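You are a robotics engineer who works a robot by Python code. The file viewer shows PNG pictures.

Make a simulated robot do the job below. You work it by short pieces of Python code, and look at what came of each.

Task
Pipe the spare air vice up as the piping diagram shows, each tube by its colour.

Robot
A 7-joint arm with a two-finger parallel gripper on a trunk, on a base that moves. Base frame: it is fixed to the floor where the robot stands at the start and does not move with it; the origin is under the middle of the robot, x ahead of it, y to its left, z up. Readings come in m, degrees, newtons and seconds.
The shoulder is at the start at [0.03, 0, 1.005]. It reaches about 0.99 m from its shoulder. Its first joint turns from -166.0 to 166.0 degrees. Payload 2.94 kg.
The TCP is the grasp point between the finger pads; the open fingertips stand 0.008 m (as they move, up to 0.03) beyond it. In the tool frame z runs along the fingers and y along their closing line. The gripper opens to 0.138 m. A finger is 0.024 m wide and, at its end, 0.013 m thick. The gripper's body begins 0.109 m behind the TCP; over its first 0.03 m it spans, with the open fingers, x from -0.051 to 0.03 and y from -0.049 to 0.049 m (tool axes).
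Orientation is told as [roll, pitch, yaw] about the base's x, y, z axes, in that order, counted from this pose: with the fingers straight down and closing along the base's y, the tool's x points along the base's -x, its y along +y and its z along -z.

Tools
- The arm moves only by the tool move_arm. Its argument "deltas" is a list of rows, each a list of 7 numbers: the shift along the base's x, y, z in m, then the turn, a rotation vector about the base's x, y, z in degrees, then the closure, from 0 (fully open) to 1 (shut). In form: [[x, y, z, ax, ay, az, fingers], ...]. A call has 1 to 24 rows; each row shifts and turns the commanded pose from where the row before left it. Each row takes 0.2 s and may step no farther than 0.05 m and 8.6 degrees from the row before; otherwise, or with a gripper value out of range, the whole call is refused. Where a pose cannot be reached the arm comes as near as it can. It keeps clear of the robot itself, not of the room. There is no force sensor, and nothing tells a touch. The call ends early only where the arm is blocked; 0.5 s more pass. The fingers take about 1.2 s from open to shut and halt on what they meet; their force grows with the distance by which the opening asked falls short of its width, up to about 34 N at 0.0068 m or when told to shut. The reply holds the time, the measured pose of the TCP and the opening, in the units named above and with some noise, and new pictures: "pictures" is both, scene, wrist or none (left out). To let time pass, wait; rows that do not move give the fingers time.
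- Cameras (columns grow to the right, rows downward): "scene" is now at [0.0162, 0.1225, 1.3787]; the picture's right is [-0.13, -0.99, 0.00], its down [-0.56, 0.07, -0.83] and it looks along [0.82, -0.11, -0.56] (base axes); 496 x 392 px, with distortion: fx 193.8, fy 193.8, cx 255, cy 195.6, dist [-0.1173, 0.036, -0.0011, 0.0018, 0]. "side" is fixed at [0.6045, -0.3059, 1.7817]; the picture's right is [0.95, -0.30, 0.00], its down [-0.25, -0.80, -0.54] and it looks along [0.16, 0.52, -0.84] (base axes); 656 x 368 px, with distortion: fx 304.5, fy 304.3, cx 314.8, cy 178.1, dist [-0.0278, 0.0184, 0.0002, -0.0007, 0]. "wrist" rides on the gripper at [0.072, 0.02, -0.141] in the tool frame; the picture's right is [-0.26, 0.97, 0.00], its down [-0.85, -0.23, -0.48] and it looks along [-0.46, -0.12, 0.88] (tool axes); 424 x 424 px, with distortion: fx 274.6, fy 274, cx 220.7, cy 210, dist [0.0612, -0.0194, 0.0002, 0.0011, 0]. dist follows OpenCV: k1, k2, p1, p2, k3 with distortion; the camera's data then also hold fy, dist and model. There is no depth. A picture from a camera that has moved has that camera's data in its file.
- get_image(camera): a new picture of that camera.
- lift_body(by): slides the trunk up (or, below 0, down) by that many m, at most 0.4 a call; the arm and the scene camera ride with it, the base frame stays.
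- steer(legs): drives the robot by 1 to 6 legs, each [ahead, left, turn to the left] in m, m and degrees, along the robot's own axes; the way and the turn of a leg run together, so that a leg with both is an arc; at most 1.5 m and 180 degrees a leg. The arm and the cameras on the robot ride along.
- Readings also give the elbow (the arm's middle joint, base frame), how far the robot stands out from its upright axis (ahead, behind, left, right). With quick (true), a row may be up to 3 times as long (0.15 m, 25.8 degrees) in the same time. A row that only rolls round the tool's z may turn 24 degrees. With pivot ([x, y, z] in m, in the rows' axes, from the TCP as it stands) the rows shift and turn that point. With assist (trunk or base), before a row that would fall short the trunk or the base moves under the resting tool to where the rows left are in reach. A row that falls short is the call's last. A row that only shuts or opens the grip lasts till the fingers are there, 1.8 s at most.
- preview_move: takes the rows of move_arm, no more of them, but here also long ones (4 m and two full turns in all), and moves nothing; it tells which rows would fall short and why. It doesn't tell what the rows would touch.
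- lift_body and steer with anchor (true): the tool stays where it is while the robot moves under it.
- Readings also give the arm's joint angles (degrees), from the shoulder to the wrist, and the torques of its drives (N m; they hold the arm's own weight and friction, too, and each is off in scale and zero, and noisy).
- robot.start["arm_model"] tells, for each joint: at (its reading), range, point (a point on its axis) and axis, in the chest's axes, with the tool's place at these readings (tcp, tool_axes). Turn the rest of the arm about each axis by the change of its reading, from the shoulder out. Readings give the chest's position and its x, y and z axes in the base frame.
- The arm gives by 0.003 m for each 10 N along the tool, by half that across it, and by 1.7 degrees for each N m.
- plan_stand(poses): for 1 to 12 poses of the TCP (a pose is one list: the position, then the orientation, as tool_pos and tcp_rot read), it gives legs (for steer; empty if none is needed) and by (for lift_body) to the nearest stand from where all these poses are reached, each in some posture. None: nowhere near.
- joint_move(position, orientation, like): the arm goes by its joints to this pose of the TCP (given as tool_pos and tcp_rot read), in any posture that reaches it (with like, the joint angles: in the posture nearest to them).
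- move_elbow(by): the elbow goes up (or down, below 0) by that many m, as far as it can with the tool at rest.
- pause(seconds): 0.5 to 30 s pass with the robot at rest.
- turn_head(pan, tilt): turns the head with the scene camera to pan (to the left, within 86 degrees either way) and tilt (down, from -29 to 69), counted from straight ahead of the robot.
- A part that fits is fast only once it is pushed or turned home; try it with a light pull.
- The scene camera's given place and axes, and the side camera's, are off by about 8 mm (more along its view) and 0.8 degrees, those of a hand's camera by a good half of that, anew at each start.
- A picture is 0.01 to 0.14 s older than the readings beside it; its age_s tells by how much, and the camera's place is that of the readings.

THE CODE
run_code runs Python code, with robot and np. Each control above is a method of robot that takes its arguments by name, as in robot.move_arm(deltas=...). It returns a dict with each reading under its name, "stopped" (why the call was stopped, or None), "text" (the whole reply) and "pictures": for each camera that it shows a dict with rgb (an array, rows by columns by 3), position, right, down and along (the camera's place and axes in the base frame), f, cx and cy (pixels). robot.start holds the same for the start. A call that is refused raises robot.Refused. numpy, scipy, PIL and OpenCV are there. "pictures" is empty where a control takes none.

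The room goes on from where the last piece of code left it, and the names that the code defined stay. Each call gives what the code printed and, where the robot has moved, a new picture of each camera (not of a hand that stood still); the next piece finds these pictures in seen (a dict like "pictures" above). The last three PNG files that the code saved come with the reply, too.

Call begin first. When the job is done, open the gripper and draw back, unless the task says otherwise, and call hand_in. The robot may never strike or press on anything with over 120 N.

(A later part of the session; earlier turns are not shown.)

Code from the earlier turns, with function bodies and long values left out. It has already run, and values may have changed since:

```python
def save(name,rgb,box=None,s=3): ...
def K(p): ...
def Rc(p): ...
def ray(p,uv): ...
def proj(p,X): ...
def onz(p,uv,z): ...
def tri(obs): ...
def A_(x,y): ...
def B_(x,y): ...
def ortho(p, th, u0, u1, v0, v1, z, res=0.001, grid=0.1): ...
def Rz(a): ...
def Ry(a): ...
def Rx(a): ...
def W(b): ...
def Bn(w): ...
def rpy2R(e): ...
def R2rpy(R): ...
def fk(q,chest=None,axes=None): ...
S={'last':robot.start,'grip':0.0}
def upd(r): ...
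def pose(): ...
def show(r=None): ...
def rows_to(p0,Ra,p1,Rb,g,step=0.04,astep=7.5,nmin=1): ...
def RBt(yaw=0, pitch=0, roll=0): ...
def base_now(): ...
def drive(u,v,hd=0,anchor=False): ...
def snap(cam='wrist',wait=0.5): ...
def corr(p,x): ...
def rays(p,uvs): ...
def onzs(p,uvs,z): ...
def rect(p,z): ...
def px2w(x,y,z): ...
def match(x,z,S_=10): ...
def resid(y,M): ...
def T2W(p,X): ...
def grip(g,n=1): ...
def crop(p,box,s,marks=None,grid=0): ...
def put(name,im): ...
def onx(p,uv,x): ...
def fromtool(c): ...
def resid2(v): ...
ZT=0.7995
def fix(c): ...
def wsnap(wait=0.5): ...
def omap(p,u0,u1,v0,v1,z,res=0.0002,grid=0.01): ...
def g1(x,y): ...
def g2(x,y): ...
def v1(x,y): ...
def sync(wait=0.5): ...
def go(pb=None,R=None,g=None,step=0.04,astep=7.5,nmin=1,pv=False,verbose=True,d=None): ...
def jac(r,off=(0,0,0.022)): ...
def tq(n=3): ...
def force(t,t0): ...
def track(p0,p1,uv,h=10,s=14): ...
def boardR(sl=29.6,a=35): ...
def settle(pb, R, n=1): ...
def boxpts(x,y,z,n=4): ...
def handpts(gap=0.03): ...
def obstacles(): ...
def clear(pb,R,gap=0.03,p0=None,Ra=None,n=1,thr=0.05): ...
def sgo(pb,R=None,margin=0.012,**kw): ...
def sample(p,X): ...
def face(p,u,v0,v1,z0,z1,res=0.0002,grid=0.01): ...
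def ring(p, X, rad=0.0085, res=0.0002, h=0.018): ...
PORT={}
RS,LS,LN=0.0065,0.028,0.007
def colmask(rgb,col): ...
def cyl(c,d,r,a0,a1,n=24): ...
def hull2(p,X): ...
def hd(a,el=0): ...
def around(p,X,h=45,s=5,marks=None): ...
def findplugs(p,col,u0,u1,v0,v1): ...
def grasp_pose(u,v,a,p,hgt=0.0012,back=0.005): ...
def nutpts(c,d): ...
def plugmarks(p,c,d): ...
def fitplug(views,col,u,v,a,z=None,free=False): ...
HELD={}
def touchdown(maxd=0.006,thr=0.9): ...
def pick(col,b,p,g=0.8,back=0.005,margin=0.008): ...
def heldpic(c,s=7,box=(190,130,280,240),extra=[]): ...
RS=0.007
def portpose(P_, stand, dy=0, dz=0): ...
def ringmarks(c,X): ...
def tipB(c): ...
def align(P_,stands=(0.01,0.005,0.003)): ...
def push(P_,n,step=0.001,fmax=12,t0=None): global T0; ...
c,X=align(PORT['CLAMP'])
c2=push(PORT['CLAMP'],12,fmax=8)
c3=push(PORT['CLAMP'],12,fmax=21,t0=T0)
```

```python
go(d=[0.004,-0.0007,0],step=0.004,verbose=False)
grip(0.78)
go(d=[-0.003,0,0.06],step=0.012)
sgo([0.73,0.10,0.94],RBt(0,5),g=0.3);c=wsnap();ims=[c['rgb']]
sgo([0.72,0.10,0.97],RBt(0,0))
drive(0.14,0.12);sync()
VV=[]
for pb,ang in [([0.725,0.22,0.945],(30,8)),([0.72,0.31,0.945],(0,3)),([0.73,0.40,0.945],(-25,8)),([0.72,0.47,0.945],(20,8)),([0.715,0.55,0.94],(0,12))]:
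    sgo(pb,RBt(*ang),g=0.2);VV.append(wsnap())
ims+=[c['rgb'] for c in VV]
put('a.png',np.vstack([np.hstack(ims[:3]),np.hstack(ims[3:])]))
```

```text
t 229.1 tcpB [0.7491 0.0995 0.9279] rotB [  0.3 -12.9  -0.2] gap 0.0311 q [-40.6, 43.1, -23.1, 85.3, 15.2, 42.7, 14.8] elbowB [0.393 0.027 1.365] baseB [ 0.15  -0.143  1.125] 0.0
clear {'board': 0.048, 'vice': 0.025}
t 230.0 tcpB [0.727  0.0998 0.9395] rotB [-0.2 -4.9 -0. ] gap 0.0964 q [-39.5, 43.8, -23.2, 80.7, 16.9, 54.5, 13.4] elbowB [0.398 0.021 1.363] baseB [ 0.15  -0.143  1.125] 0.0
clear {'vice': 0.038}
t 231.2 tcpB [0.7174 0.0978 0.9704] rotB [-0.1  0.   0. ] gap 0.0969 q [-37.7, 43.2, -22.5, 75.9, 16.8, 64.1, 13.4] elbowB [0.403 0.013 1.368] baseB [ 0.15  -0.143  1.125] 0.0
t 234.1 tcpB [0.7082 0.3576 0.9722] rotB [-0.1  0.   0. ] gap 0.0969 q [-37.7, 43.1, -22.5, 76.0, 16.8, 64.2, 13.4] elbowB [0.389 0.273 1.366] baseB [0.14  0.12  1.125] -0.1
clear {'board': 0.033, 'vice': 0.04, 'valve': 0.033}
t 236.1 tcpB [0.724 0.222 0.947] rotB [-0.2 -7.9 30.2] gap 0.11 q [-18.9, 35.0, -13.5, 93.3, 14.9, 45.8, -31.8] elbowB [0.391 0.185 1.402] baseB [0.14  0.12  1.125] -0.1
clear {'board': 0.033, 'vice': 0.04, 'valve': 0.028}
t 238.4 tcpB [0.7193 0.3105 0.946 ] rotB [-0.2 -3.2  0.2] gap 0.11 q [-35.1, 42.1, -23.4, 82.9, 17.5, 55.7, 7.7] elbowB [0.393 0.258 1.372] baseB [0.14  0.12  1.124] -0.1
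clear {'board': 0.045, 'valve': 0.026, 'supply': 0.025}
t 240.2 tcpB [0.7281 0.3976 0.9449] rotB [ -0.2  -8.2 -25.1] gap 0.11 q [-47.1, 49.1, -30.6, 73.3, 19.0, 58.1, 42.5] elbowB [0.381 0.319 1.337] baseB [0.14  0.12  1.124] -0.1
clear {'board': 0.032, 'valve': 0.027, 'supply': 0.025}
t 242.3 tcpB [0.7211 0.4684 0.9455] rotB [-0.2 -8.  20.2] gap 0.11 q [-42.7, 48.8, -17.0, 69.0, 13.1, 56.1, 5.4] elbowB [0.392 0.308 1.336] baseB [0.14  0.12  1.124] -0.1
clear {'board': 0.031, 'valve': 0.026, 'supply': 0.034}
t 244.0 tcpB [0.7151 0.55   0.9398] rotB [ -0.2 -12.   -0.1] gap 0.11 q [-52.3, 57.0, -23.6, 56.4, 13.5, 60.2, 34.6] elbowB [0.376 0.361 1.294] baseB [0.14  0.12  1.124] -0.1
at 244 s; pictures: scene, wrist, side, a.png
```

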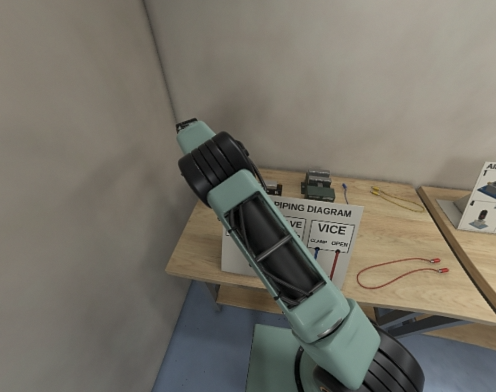

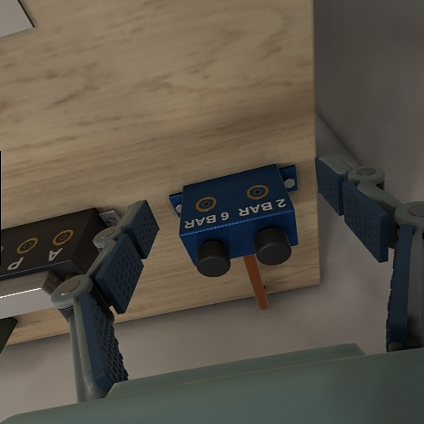

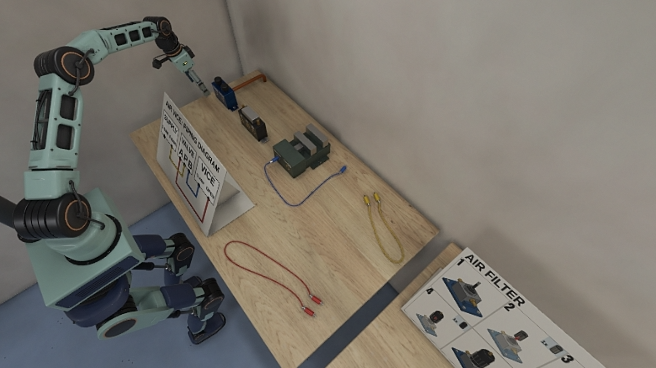

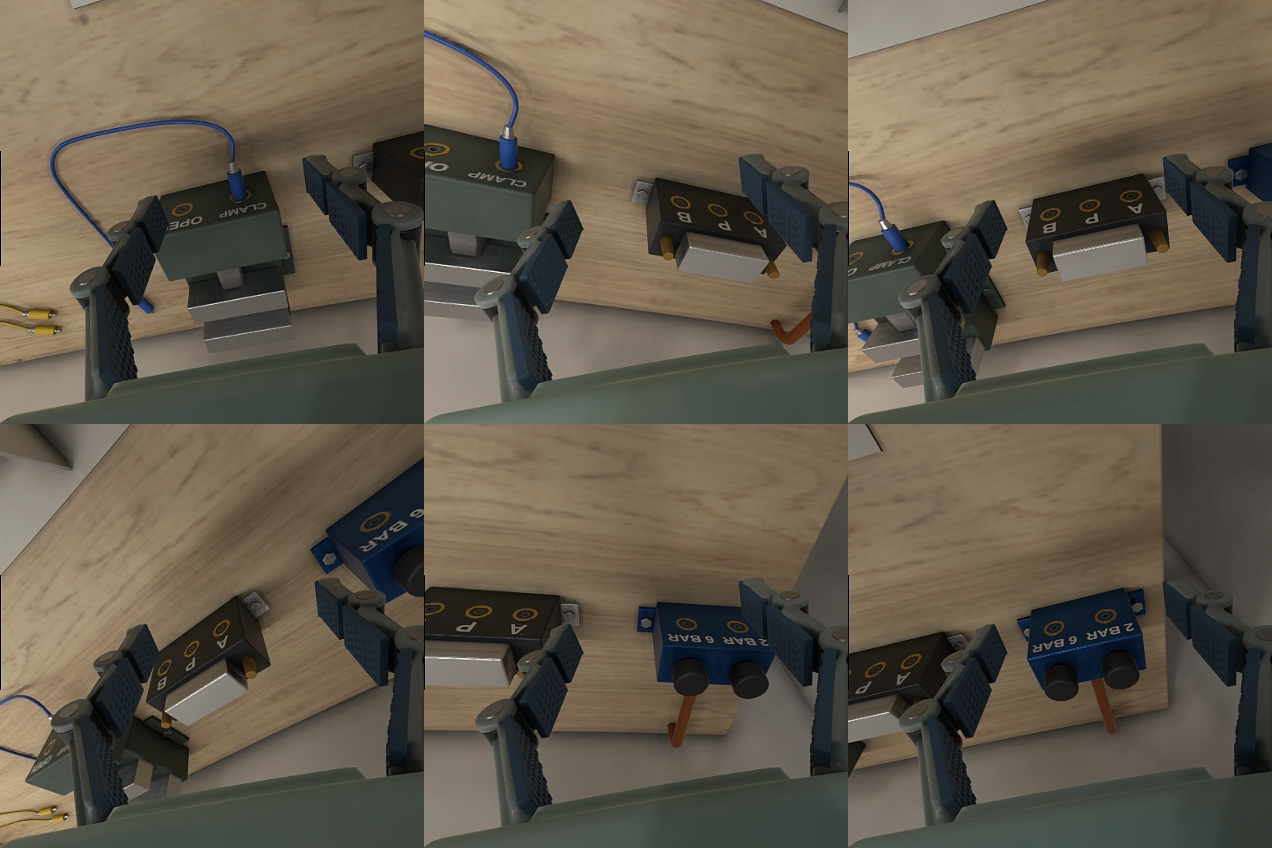

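```python
init={'B':[(0,(683-424,203)),(1,(1051-848,213)),(2,(163,668-424))],'P':[(0,(717-424,211)),(1,(1091-848,206)),(2,(191,650-424))],'A':[(1,(1132-848,198)),(2,(221,629-424)),(3,(524-424,615-424))],'6':[(3,(686-424,624-424)),(4,(1053-848,628-424)),(2,(375,522-424))],'2':[(3,(736-424,627-424)),(4,(1105-848,616-424))]}
for k,ob in init.items():
    X0=Bn(tri([(VV[i],uv) for i,uv in ob])[0]);obs=[]
    for c in VV:
        X,_,s=ring(c,X0,0.0095,h=0.016)
        if s>0.75: obs.append((c,proj(c,W(X))[0]))
    X,e=tri(obs);PORT[k]=Bn(X);print(k,X0,Bn(X),e)
put('a.png',np.hstack([face(VV[1],PORT['P'][0],0.22,0.42,0.79,0.91,0.00025),face(VV[4],PORT['6'][0],0.47,0.64,0.79,0.91,0.00025)]))
```

```text
B [0.7757 0.2712 0.8508] [0.7782 0.2694 0.8463] [0.0002, 0.0004, 0.0004]
P [0.779  0.3116 0.8481] [0.7789 0.3114 0.846 ] [0.0004, 0.0004, 0.0007, 0.0006, 0.001]
A [0.7785 0.3538 0.8499] [0.7792 0.3534 0.846 ] [0.0004, 0.0003, 0.0005, 0.0005, 0.001]
6 [0.7797 0.5143 0.8474] [0.7799 0.5147 0.8461] [0.0008, 0.0005, 0.0006]
2 [0.783  0.5688 0.844 ] [0.7811 0.5689 0.8455] [0.0002, 0.0002]
at 244 s; pictures: a.png
```

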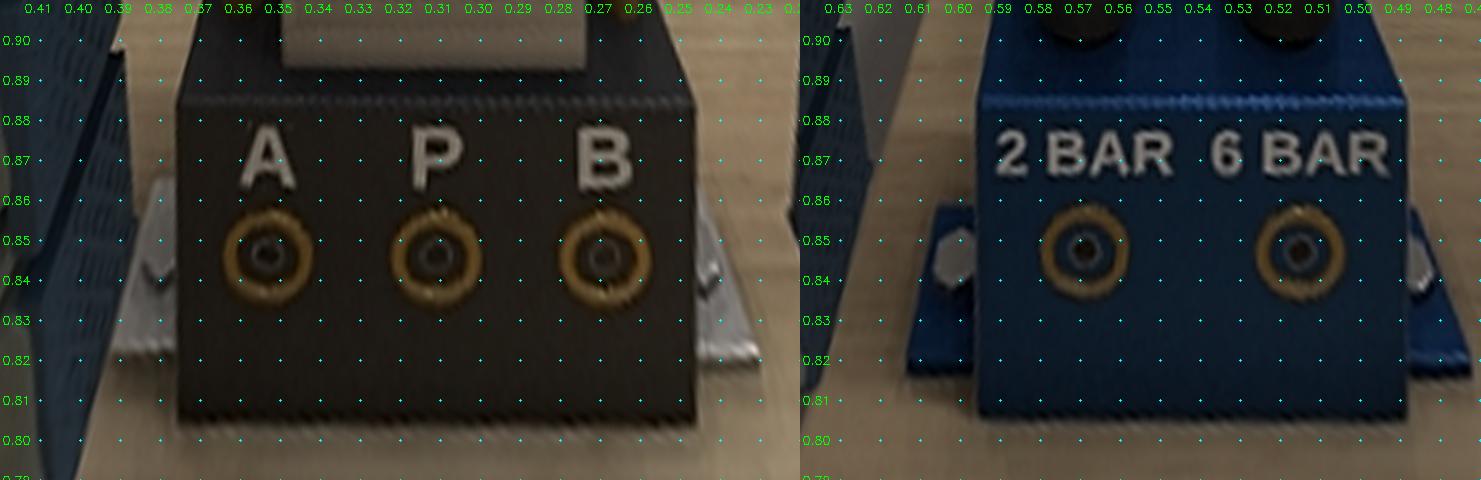

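```python
sgo([0.725,0.50,0.99],RBt(0,0),g=0.6)
sgo([0.72,0.20,0.99],RBt(0,0))
drive(0.15,-0.12);sync()
sgo([0.86,-0.09,0.93],RBt(25,15));c=wsnap()
L=findplugs(c,'blue',0.80,1.02,-0.2,-0.01);print(L)
put('a.png',omap(c,0.80,1.02,-0.2,0.02,ZT+RS,0.00025))
```

```text
clear {'supply': 0.045}
t 245.3 tcpB [0.7269 0.4993 0.9895] rotB [ 0.3 -0.2  0.1] gap 0.0549 q [-41.1, 59.0, -19.3, 41.6, 16.9, 80.9, 28.0] elbowB [0.422 0.323 1.284] baseB [0.14  0.12  1.125] -0.1
t 247.4 tcpB [0.7212 0.1989 0.9905] rotB [ 0.2 -0.1  0.1] gap 0.0549 q [-24.5, 37.0, -24.3, 83.7, 16.5, 62.7, -3.2] elbowB [0.394 0.204 1.392] baseB [0.14  0.12  1.124] -0.1
t 250.2 tcpB [ 0.731  -0.0377  0.99  ] rotB [-0.  -0.1  0. ] gap 0.0549 q [-24.6, 37.0, -24.4, 83.6, 16.3, 62.8, -3.0] elbowB [ 0.405 -0.03   1.391] baseB [ 0.148 -0.12   1.124] -0.1
clear {'vice': 0.037}
t 252.8 tcpB [ 0.8606 -0.0877  0.9303] rotB [  0.  -14.9  25. ] gap 0.0549 q [-7.0, 49.9, -12.0, 69.7, 20.6, 49.0, -36.7] elbowB [ 0.472 -0.092  1.33 ] baseB [ 0.148 -0.12   1.124] -0.1
[(np.float64(0.9517), np.float64(-0.0808), np.float64(13.5), np.int32(334))]
at 253 s; pictures: scene, wrist, side, a.png
```

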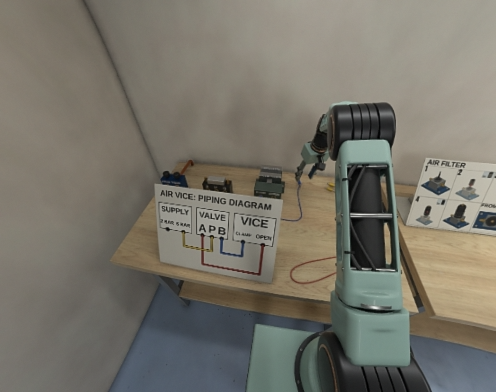

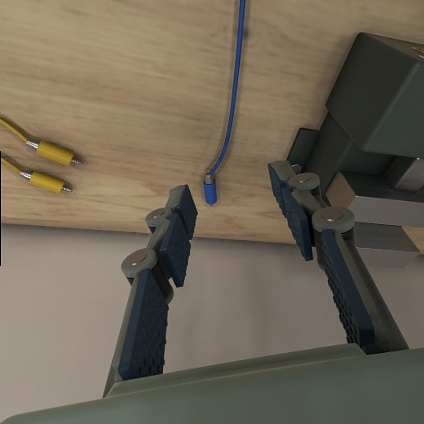

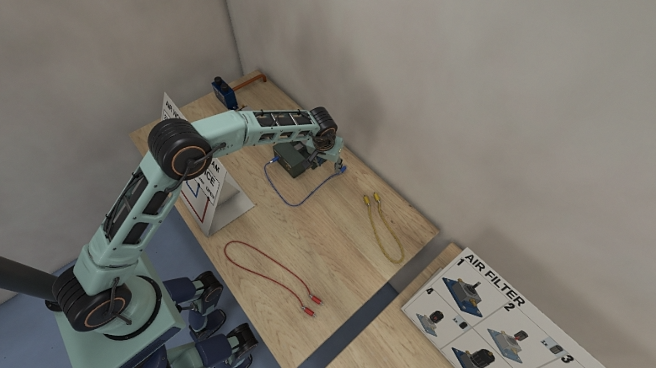

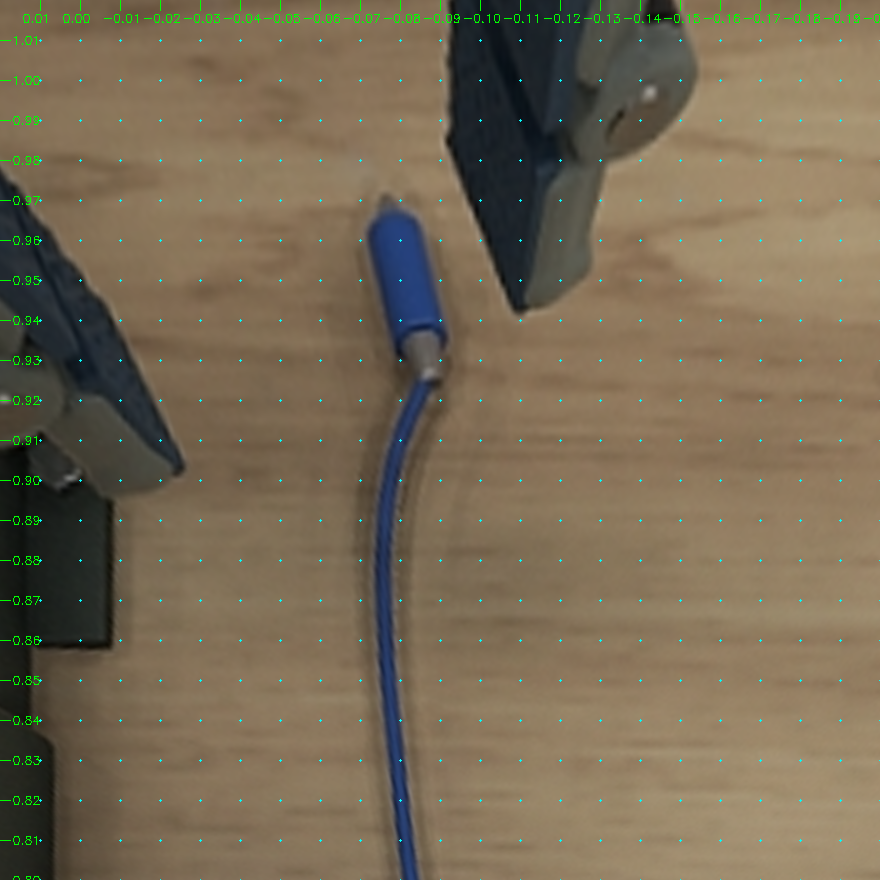

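```python
b=fitplug([c],'blue',0.948,-0.081,13);print(b)
gp,R=grasp_pose(*b,14);go(gp,R,pv=True);go(gp+[0,0,0.022],R,pv=True)
c2=pick('blue',b,14)
HELD['c']=HELD['c']+0.0005*HELD['up']+0.0008*HELD['d']+np.array([0,0.0004,0])
go(d=[-0.012,0,0.03],step=0.01);c3=wsnap();print(HELD['c'],c3['gap'])
put('a.png',np.hstack([heldpic(k) for k in (HELD['views'][1],c3)]))
```

```text
[ 0.9468 -0.082  13.3122]
every row is in reach
every row is in reach
plug [ 0.947  -0.0816 11.6668] touch [ 0.   0.1 -2.3] tcp [ 0.9363 -0.0844  0.831 ] want [ 0.9374 -0.0836  0.831 ] gap 0.0141
t 266.3 tcpB [ 0.9245 -0.0838  0.8621] rotB [  0.  -14.1  11.5] gap 0.0141 q [-7.7, 68.3, -15.8, 45.4, 20.6, 54.4, -18.2] elbowB [ 0.528 -0.083  1.224] baseB [ 0.148 -0.12   1.124] -0.1
[-0.0045  0.0004  0.0259] 0.0141
at 267 s; pictures: scene, wrist, side, a.png
```

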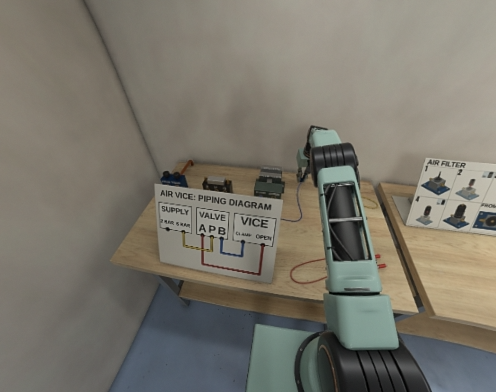

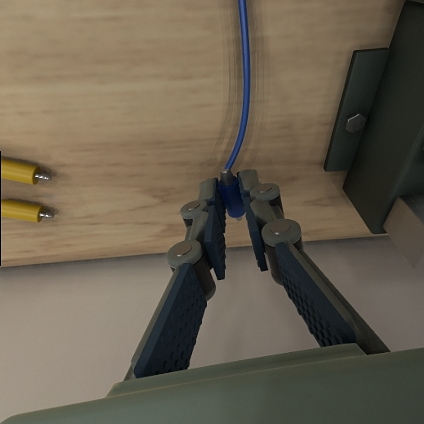

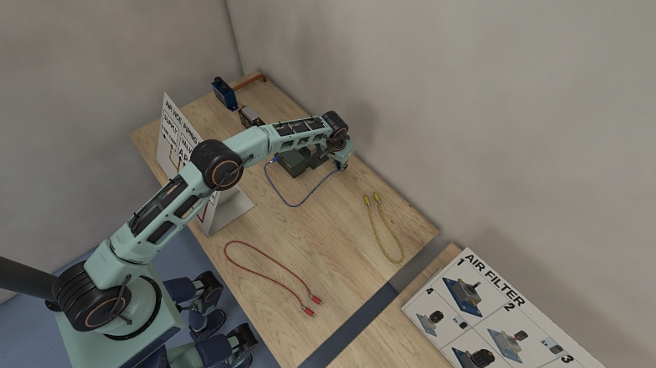

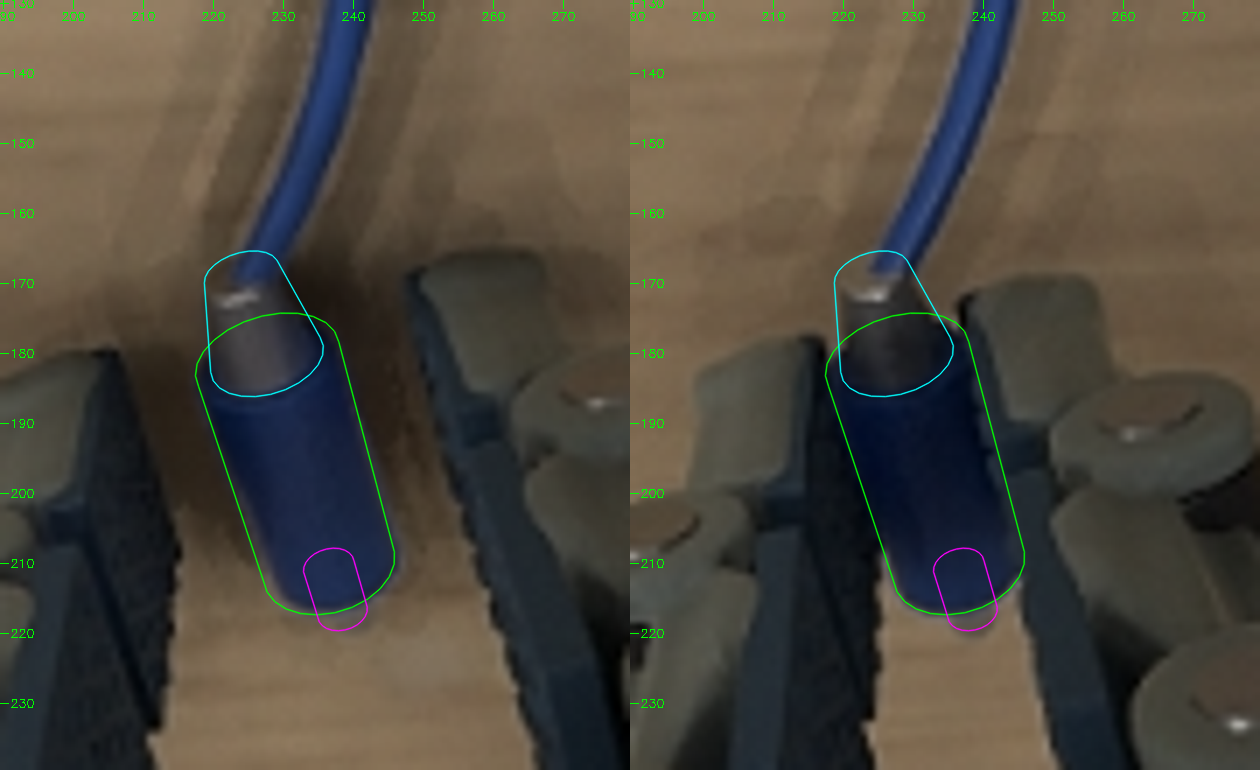

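```python
sgo([0.84,-0.09,0.94],RBt(8,14),step=0.02)
sgo([0.76,-0.08,1.06],RBt(0,14),step=0.02)
sgo([0.755,-0.04,1.12],RBt(0,10),step=0.02)
drive(0.145,0.12);sync()
c=wsnap()
put('a.png',crop(snap('side'),(190,60,420,260),4))
```

```text
clear {'table': 0.03}
t 268.5 tcpB [ 0.8375 -0.0919  0.9386] rotB [ -0.1 -13.9   7.6] gap 0.0141 q [-13.6, 46.2, -19.4, 76.5, 21.3, 46.7, -19.0] elbowB [ 0.454 -0.066  1.35 ] baseB [ 0.148 -0.12   1.123] -0.1
t 270.5 tcpB [ 0.7579 -0.0806  1.059 ] rotB [ -0.  -13.7  -0.3] gap 0.0141 q [-23.3, 26.9, -26.0, 89.3, 14.0, 53.0, -5.8] elbowB [ 0.357 -0.058  1.432] baseB [ 0.148 -0.12   1.123] -0.1
t 271.7 tcpB [ 0.7521 -0.0391  1.1205] rotB [-0.2 -9.8 -0.3] gap 0.0141 q [-26.2, 27.3, -25.9, 77.5, 11.5, 68.1, 0.7] elbowB [ 0.358 -0.049  1.429] baseB [ 0.148 -0.12   1.123] -0.1
t 274.2 tcpB [0.7472 0.2066 1.1207] rotB [-0.2 -9.8  0.1] gap 0.0141 q [-26.2, 27.3, -25.9, 77.6, 11.5, 68.0, 0.7] elbowB [0.352 0.194 1.432] baseB [0.145 0.12  1.124] 0.4
at 276 s; pictures: scene, wrist, side, a.png
```

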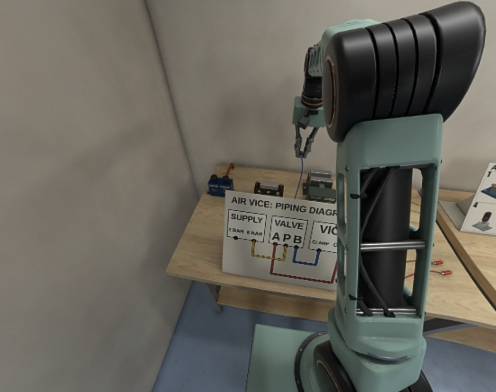

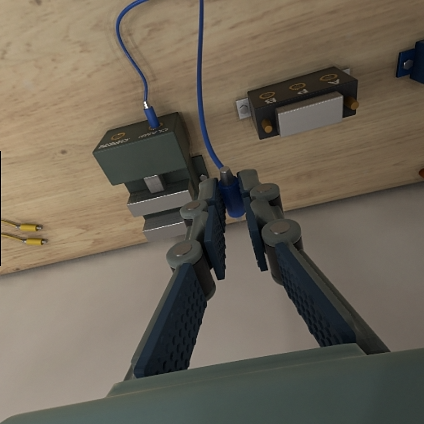

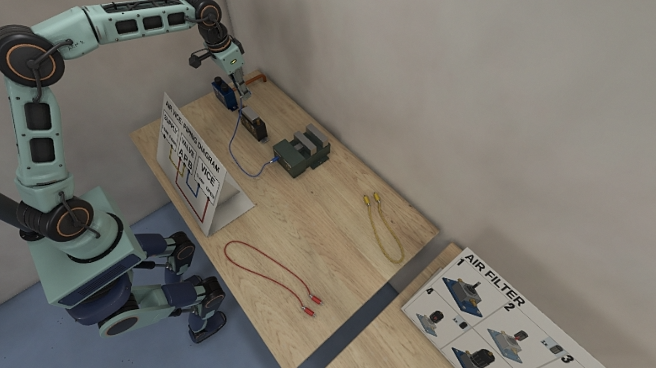

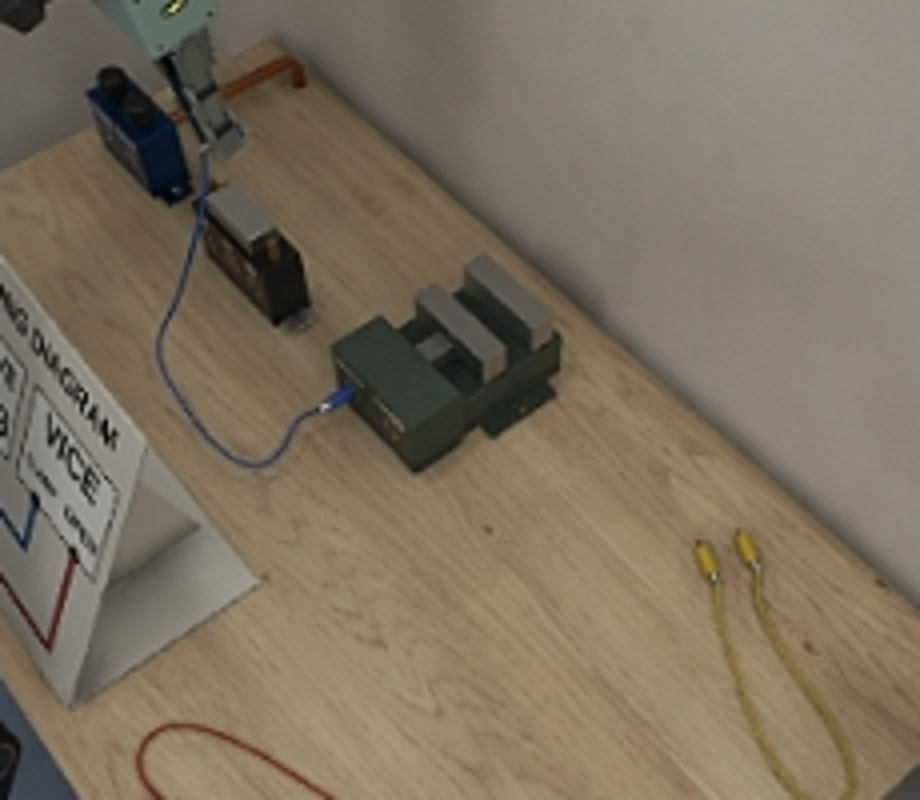

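```python
sgo([0.745,0.34,1.02],RBt(0,5),step=0.02)
sgo([0.735,0.41,0.885],RBt(0,8),step=0.02)
pb,R=portpose(PORT['B'],0.015);print(pb)
sgo(pb,R,step=0.02);sync()
c,X=align(PORT['B'],(0.009,0.005,0.003))
put('a.png',heldpic(c,7,(185,150,295,280),ringmarks(c,PORT['B'])))
```

```text
t 279.1 tcpB [0.7452 0.341  1.0199] rotB [-0.1 -5.2  0. ] gap 0.0141 q [-34.5, 39.8, -21.4, 73.0, 13.0, 64.7, 13.7] elbowB [0.395 0.256 1.381] baseB [0.145 0.119 1.124] 0.4
clear {'board': 0.041, 'valve': 0.023, 'supply': 0.037}
t 281.1 tcpB [0.7352 0.4104 0.8866] rotB [ 0.2 -8.  -0.3] gap 0.0141 q [-41.3, 51.0, -20.9, 76.9, 16.7, 48.0, 18.8] elbowB [0.409 0.311 1.327] baseB [0.145 0.119 1.124] 0.4
[0.7316 0.269  0.8703]
clear {'board': 0.017, 'valve': 0.027, 'supply': 0.037, 'table': 0.039}
t 283.2 tcpB [0.7308 0.2703 0.8712] rotB [ -0.2 -14.   -0. ] gap 0.0141 q [-30.6, 41.7, -18.6, 99.1, 16.4, 28.2, 4.6] elbowB [0.405 0.246 1.371] baseB [0.145 0.119 1.124] 0.4
err mm [15.6 -1.5 -0.6] score 0.76 axis [ 1.    -0.002  0.001]
err mm [7.6 1.4 0.7] score 0.58 axis [ 1.    -0.001  0.002]
err mm [ 5.8 -0.5 -1.3] score 0.58 axis [ 1.    -0.001  0.001]
err mm [ 3.8 -0.5  0.3] score 0.58
at 288 s; pictures: scene, wrist, side, a.png
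```

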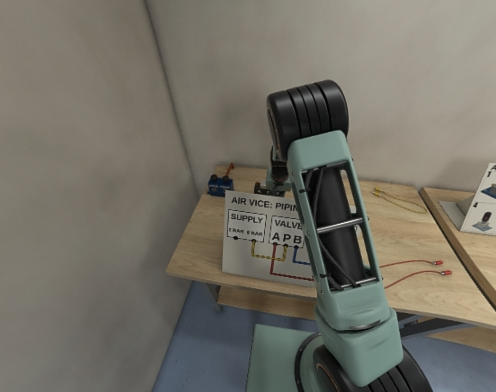

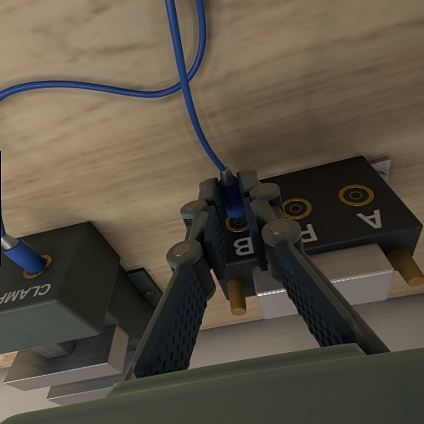

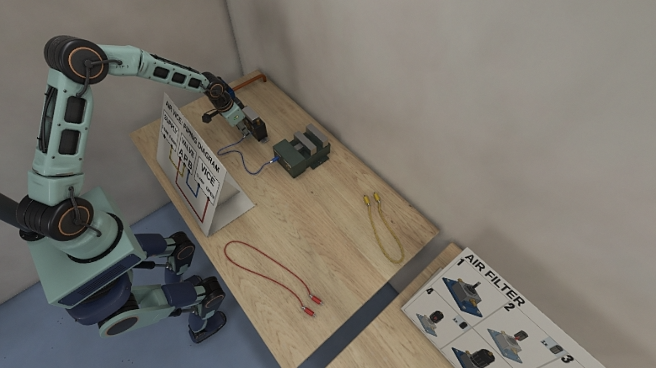

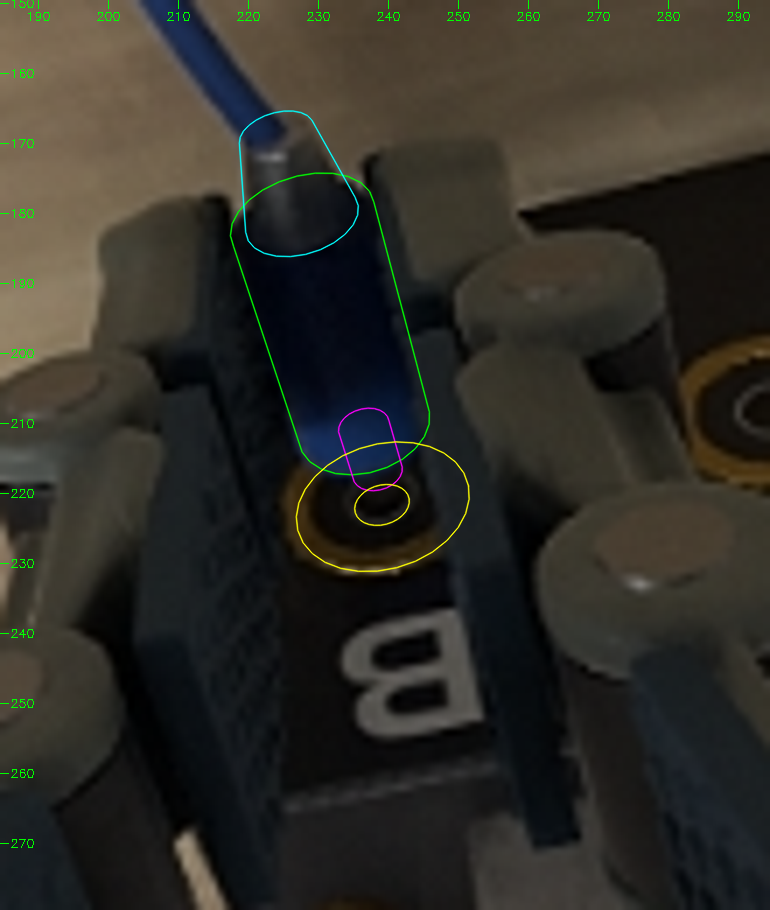

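```python
def insert(P_):
    global T0
    go(d=[0.001,0,0],verbose=False);T0=tq(2);ok=False
    for i in range(22):
        go(d=[0.0015,0,0],verbose=False);F=force(tq(1),T0);c=wsnap();e=(tipB(c)-P_)*1000
        print(i,'cmd %.4f'%Bn(S['cmd'][0])[0],'tip',e.round(1),'F',F.round(1))
        if F[0]>19 or np.hypot(F[1],F[2])>9: ok=e[0]>6.3 and F[0]>19;break
    cin=c
    if not ok: print('NOT SEATED');return c,c
    go(d=[-0.007,0,0],step=0.0035,verbose=False)
    for i in range(9):
        go(d=[-0.001,0,0],verbose=False);F=force(tq(1),T0);c=wsnap();e=(tipB(c)-P_)*1000
        print(' pull cmd %.4f'%Bn(S['cmd'][0])[0],'tip',e.round(1),'F',F.round(1))
        if F[0]<-4.5: break
    go(d=[0.0035,0,0],verbose=False);F=force(tq(1),T0);print('rest',F.round(1))
    return cin,c
c1,c2=insert(PORT['B'])
put('a.png',np.hstack([heldpic(k,7,(195,160,285,260),ringmarks(k,PORT['B'])) for k in (c1,c2)]))
```

```text
0 cmd 0.7455 tip [-0.5  0.7 -1.4] F [1.2 1.2 1.8]
1 cmd 0.7470 tip [ 0.5  0.  -0.5] F [2.7 0.6 0.6]
2 cmd 0.7485 tip [ 0.6 -0.5 -0.8] F [3.3 1.3 2.1]
3 cmd 0.7500 tip [ 1.1 -0.4 -0.5] F [4.5 1.9 0.7]
4 cmd 0.7515 tip [ 0.8  0.3 -0.9] F [6.7 2.3 0.1]
5 cmd 0.7530 tip [ 3.  -0.6 -0.9] F [8.  1.3 0.2]
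6 cmd 0.7545 tip [ 3.7 -0.8 -0.7] F [9.4 2.4 0.1]
7 cmd 0.7560 tip [ 4.   0.3 -1.4] F [11.9  1.9 -0.7]
8 cmd 0.7575 tip [ 4.2  0.3 -1.5] F [13.1  1.6 -1. ]
9 cmd 0.7590 tip [ 4.   0.8 -1.5] F [14.1  1.9 -1.4]
10 cmd 0.7605 tip [ 8.8 -0.1 -1. ] F [11.1  1.3 -0.3]
11 cmd 0.7620 tip [ 8.8 -0.1 -1. ] F [13.   1.4 -0.6]
12 cmd 0.7635 tip [ 8.1  0.  -0.7] F [16.2  2.1 -0.9]
13 cmd 0.7650 tip [ 8.1  0.  -0.8] F [17.8  2.4 -1. ]
14 cmd 0.7665 tip [ 8.8  0.3 -1.2] F [21.4  3.1 -2. ]
 pull cmd 0.7585 tip [ 8.5 -0.6 -1.3] F [8.9 2.3 1.8]
 pull cmd 0.7575 tip [ 8.5 -0.6 -1.3] F [7.3 1.9 2. ]
 pull cmd 0.7565 tip [ 8.6 -0.8 -1.5] F [3.8 1.2 2.5]
 pull cmd 0.7555 tip [ 8.6 -0.8 -1.5] F [3.5 2.6 2.2]
 pull cmd 0.7545 tip [ 8.5 -0.1 -0.5] F [1.8 2.5 2.6]
 pull cmd 0.7535 tip [ 8.5 -0.1 -0.5] F [0.3 2.6 3.4]
 pull cmd 0.7525 tip [ 8.5 -0.4 -1.6] F [-1.2  2.4  3.7]
 pull cmd 0.7515 tip [ 8.5 -0.4 -1.5] F [-2.7  2.3  4.3]
 pull cmd 0.7505 tip [ 8.   0.4 -1.5] F [-4.2  2.   4.2]
rest [0.  2.8 3.2]
at 324 s; pictures: scene, wrist, side, a.png
```

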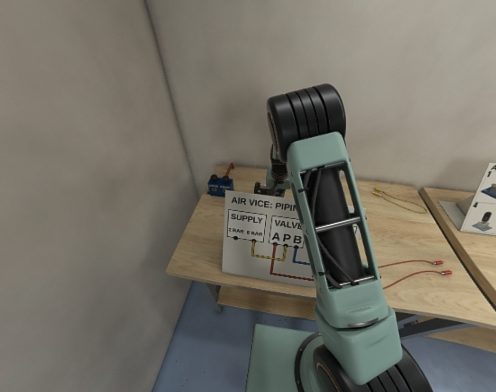

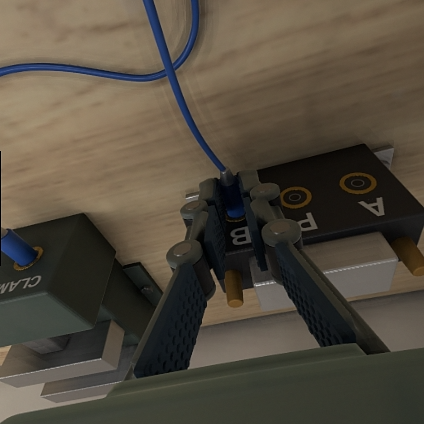

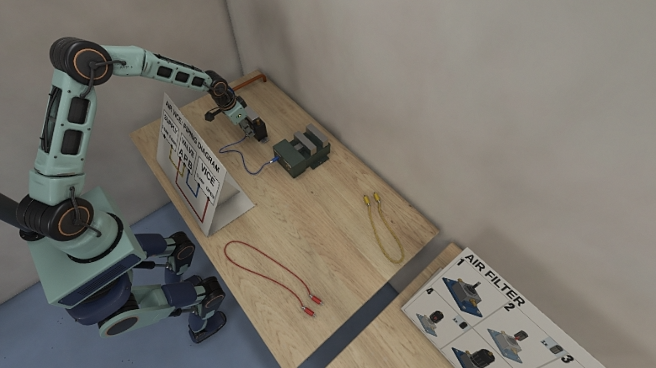

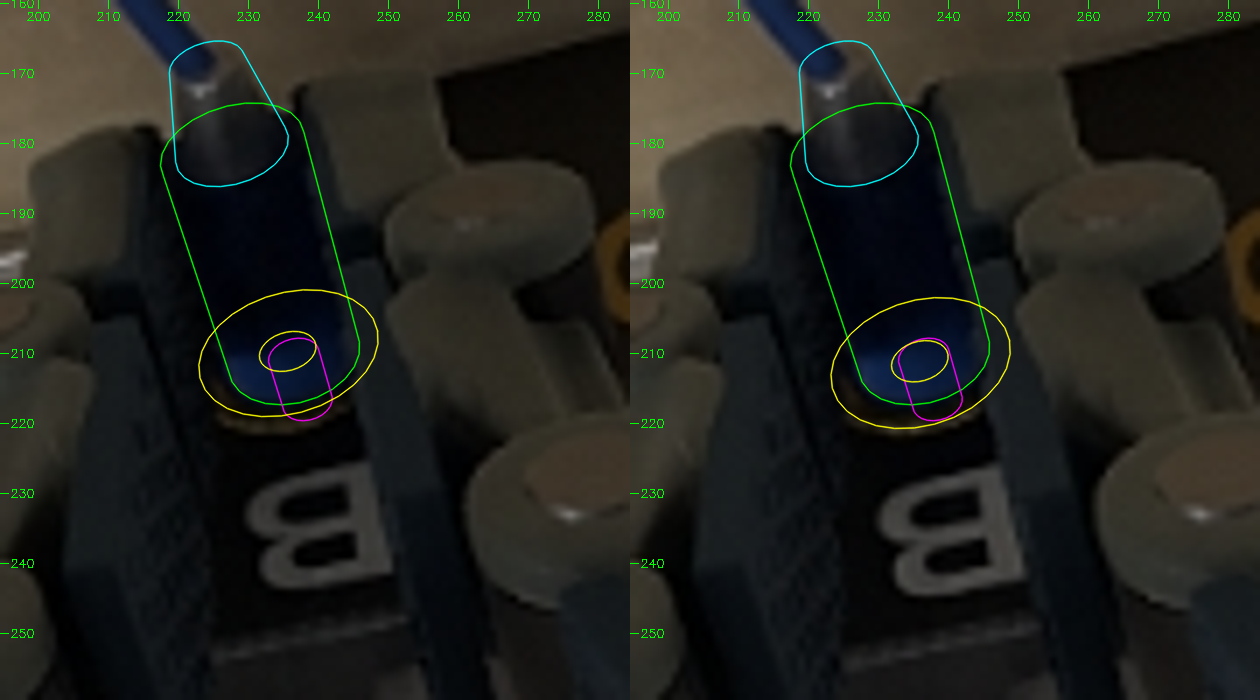

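```python
def release(up=0.06):
    grip(0.80);go(d=[-0.002,0,up],step=0.012,verbose=False)
go(d=[0,-0.001,-0.0007],verbose=False);release()
sgo([0.74,0.24,0.97],RBt(0,0))
sgo([0.72,0.20,1.05],RBt(0,-12),g=0.3);cb=wsnap()
sgo([0.72,0.12,1.03],RBt(0,0),g=0.6)
drive(0.15,-0.33);sync()
sgo([0.86,-0.27,0.92],RBt(60,22));c=wsnap()
L=findplugs(c,'yellow',0.85,1.02,-0.32,-0.15);print(L)
put('a.png',omap(c,0.85,1.02,-0.35,-0.15,ZT+RS,0.00025));put('b.png',omap(cb,0.55,0.85,0.0,0.45,ZT,0.0005,0.05))
```

```text
Traceback (most recent call last):
  File "code41", line 5, in <module>
    sgo([0.74,0.24,0.97],RBt(0,0))
    ~~~^^^^^^^^^^^^^^^^^^^^^^^^^^^
  File "code23", line 33, in sgo
    if bad: raise RuntimeError('clearance %s'%c)
            ^^^^^^^^^^^^^^^^^^^^^^^^^^^^^^^^^^^^
RuntimeError: clearance {'board': 0.045, 'valve': 0.007}
at 326 s; pictures: scene, wrist, side
```

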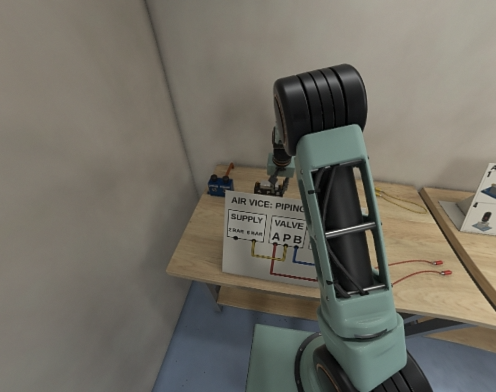

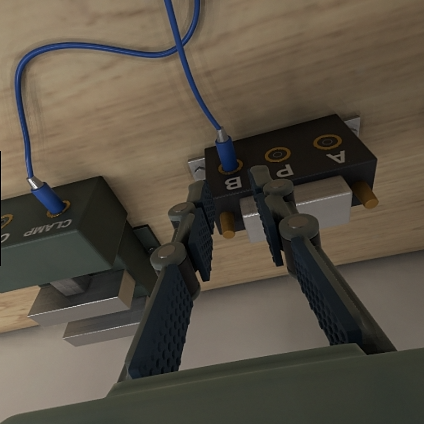

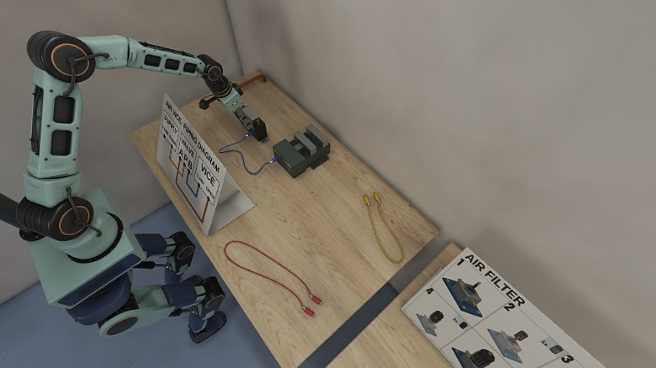

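```python
def release():
    grip(0.80);go(d=[-0.002,0,0.03],step=0.01,verbose=False);go(d=[-0.006,0,0.055],step=0.02,verbose=False)
go(d=[-0.006,0,0.025],verbose=False)
sgo([0.74,0.24,0.97],RBt(0,0))
sgo([0.70,0.20,1.03],RBt(0,-12),g=0.3);cb=wsnap()
sgo([0.72,0.12,1.03],RBt(0,0),g=0.6)
drive(0.15,-0.33);sync()
sgo([0.86,-0.27,0.92],RBt(60,22));c=wsnap()
L=findplugs(c,'yellow',0.85,1.02,-0.32,-0.15);print(L)
put('a.png',omap(c,0.85,1.02,-0.35,-0.15,ZT+RS,0.00025));put('b.png',omap(cb,0.55,0.85,0.0,0.45,ZT,0.0005,0.05))
```

```text
clear {'board': 0.044, 'valve': 0.023}
t 327.6 tcpB [0.74   0.2397 0.9696] rotB [ 0.1  0.2 -0.1] gap 0.0275 q [-23.6, 40.9, -19.1, 79.2, 14.1, 62.5, 2.7] elbowB [0.419 0.217 1.377] baseB [0.145 0.119 1.124] 0.4
clear {'valve': 0.05}
t 328.6 tcpB [0.7016 0.1999 1.0309] rotB [ 0.3 11.8 -0.2] gap 0.096 q [-18.7, 39.1, -19.0, 72.5, 12.8, 82.1, -0.2] elbowB [0.418 0.195 1.384] baseB [0.145 0.119 1.124] 0.4
t 330.1 tcpB [0.7203 0.1217 1.0314] rotB [ 0.4  0.4 -0.2] gap 0.0556 q [-14.8, 32.7, -22.6, 83.0, 13.4, 67.4, -9.5] elbowB [0.393 0.166 1.41 ] baseB [0.145 0.119 1.124] 0.4
t 334.5 tcpB [ 0.7253 -0.3336  1.0307] rotB [ 0.4  0.  -0.2] gap 0.0556 q [-15.0, 32.4, -22.6, 83.3, 13.2, 67.0, -9.3] elbowB [ 0.394 -0.288  1.41 ] baseB [ 0.148 -0.335  1.124] 0.0
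t 337.2 tcpB [ 0.8622 -0.2693  0.9183] rotB [  0.1 -22.1  60.1] gap 0.0556 q [4.7, 53.6, 3.8, 65.1, 20.9, 52.8, -74.2] elbowB [ 0.486 -0.355  1.31 ] baseB [ 0.148 -0.335  1.124] 0.0
[(np.float64(0.9577), np.float64(-0.2492), np.float64(62.2), np.int32(293)), (np.float64(0.9218), np.float64(-0.2311), np.float64(66.2), np.int32(335))]
at 338 s; pictures: scene, wrist, side, a.png, b.png
```

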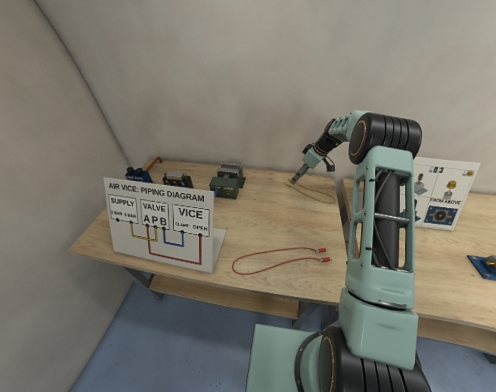

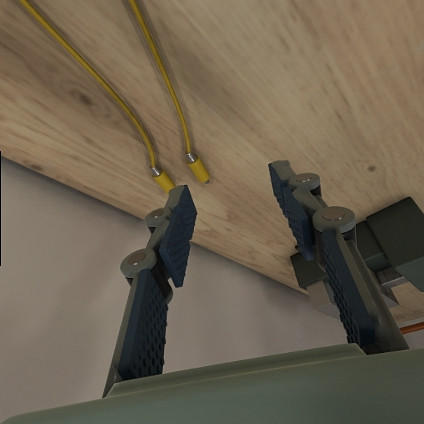

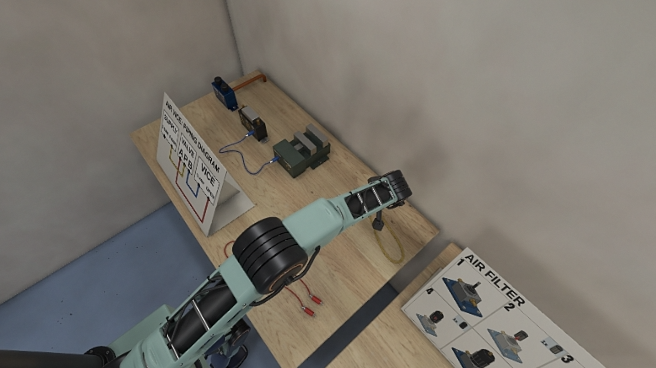

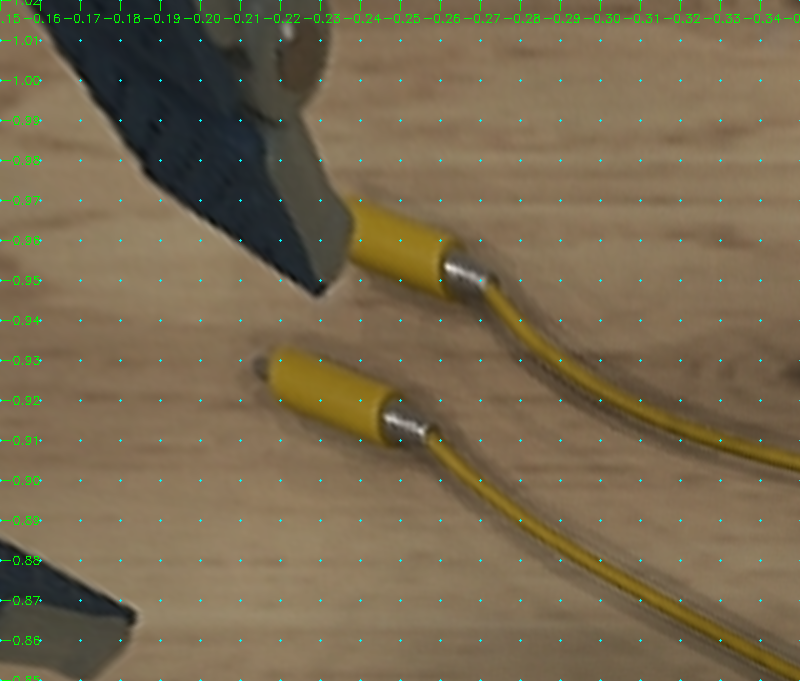

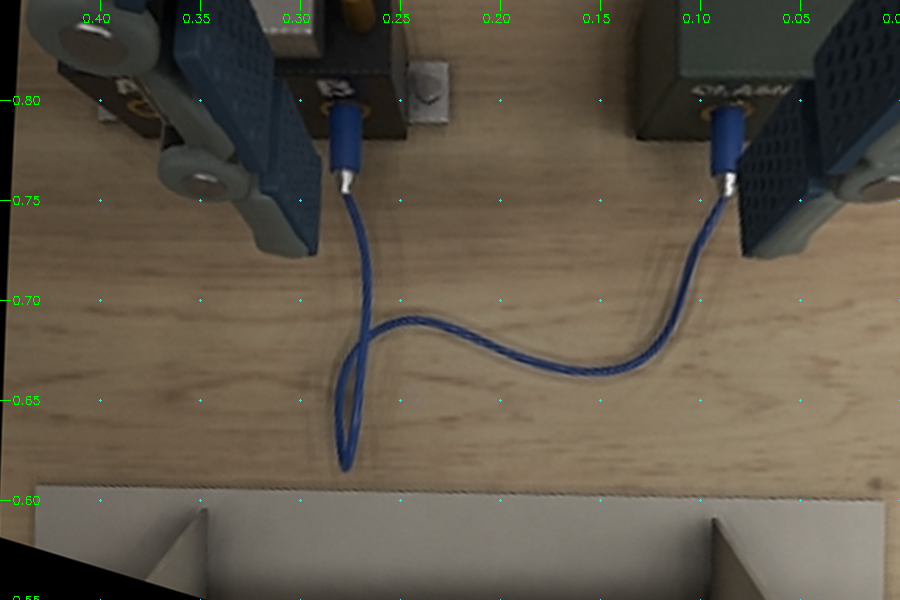

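```python
BOARD=[-0.132,0.168]
b=fitplug([c],'yellow',0.9205,-0.234,66);print(b)
for p_ in (20,26):
    gp,R=grasp_pose(*b,p_);go(gp,R,pv=True);go(gp+[0,0,0.022],R,pv=True)
c2=pick('yellow',b,26,back=0.003)
go(d=[-0.012,0,0.03],step=0.01);c3=wsnap();print(HELD['c'],c3['gap'])
put('a.png',np.hstack([heldpic(k) for k in (HELD['views'][1],c3)]))
```

```text
[ 0.9199 -0.2362 69.0672]
every row is in reach
every row is in reach
every row is in reach
every row is in reach
plug [ 0.9192 -0.236  68.3941] touch [-1.  -0.4 -2.4] tcp [ 0.9136 -0.2486  0.8306] want [ 0.9145 -0.2479  0.8313] gap 0.014
t 353.5 tcpB [ 0.9017 -0.2472  0.8611] rotB [  0.  -26.5  68.3] gap 0.014 q [5.9, 68.9, 8.3, 46.5, 20.5, 57.8, -81.5] elbowB [ 0.526 -0.361  1.224] baseB [ 0.148 -0.335  1.124] 0.0
[-0.0006  0.      0.0278] 0.014
at 354 s; pictures: scene, wrist, side, a.png
```

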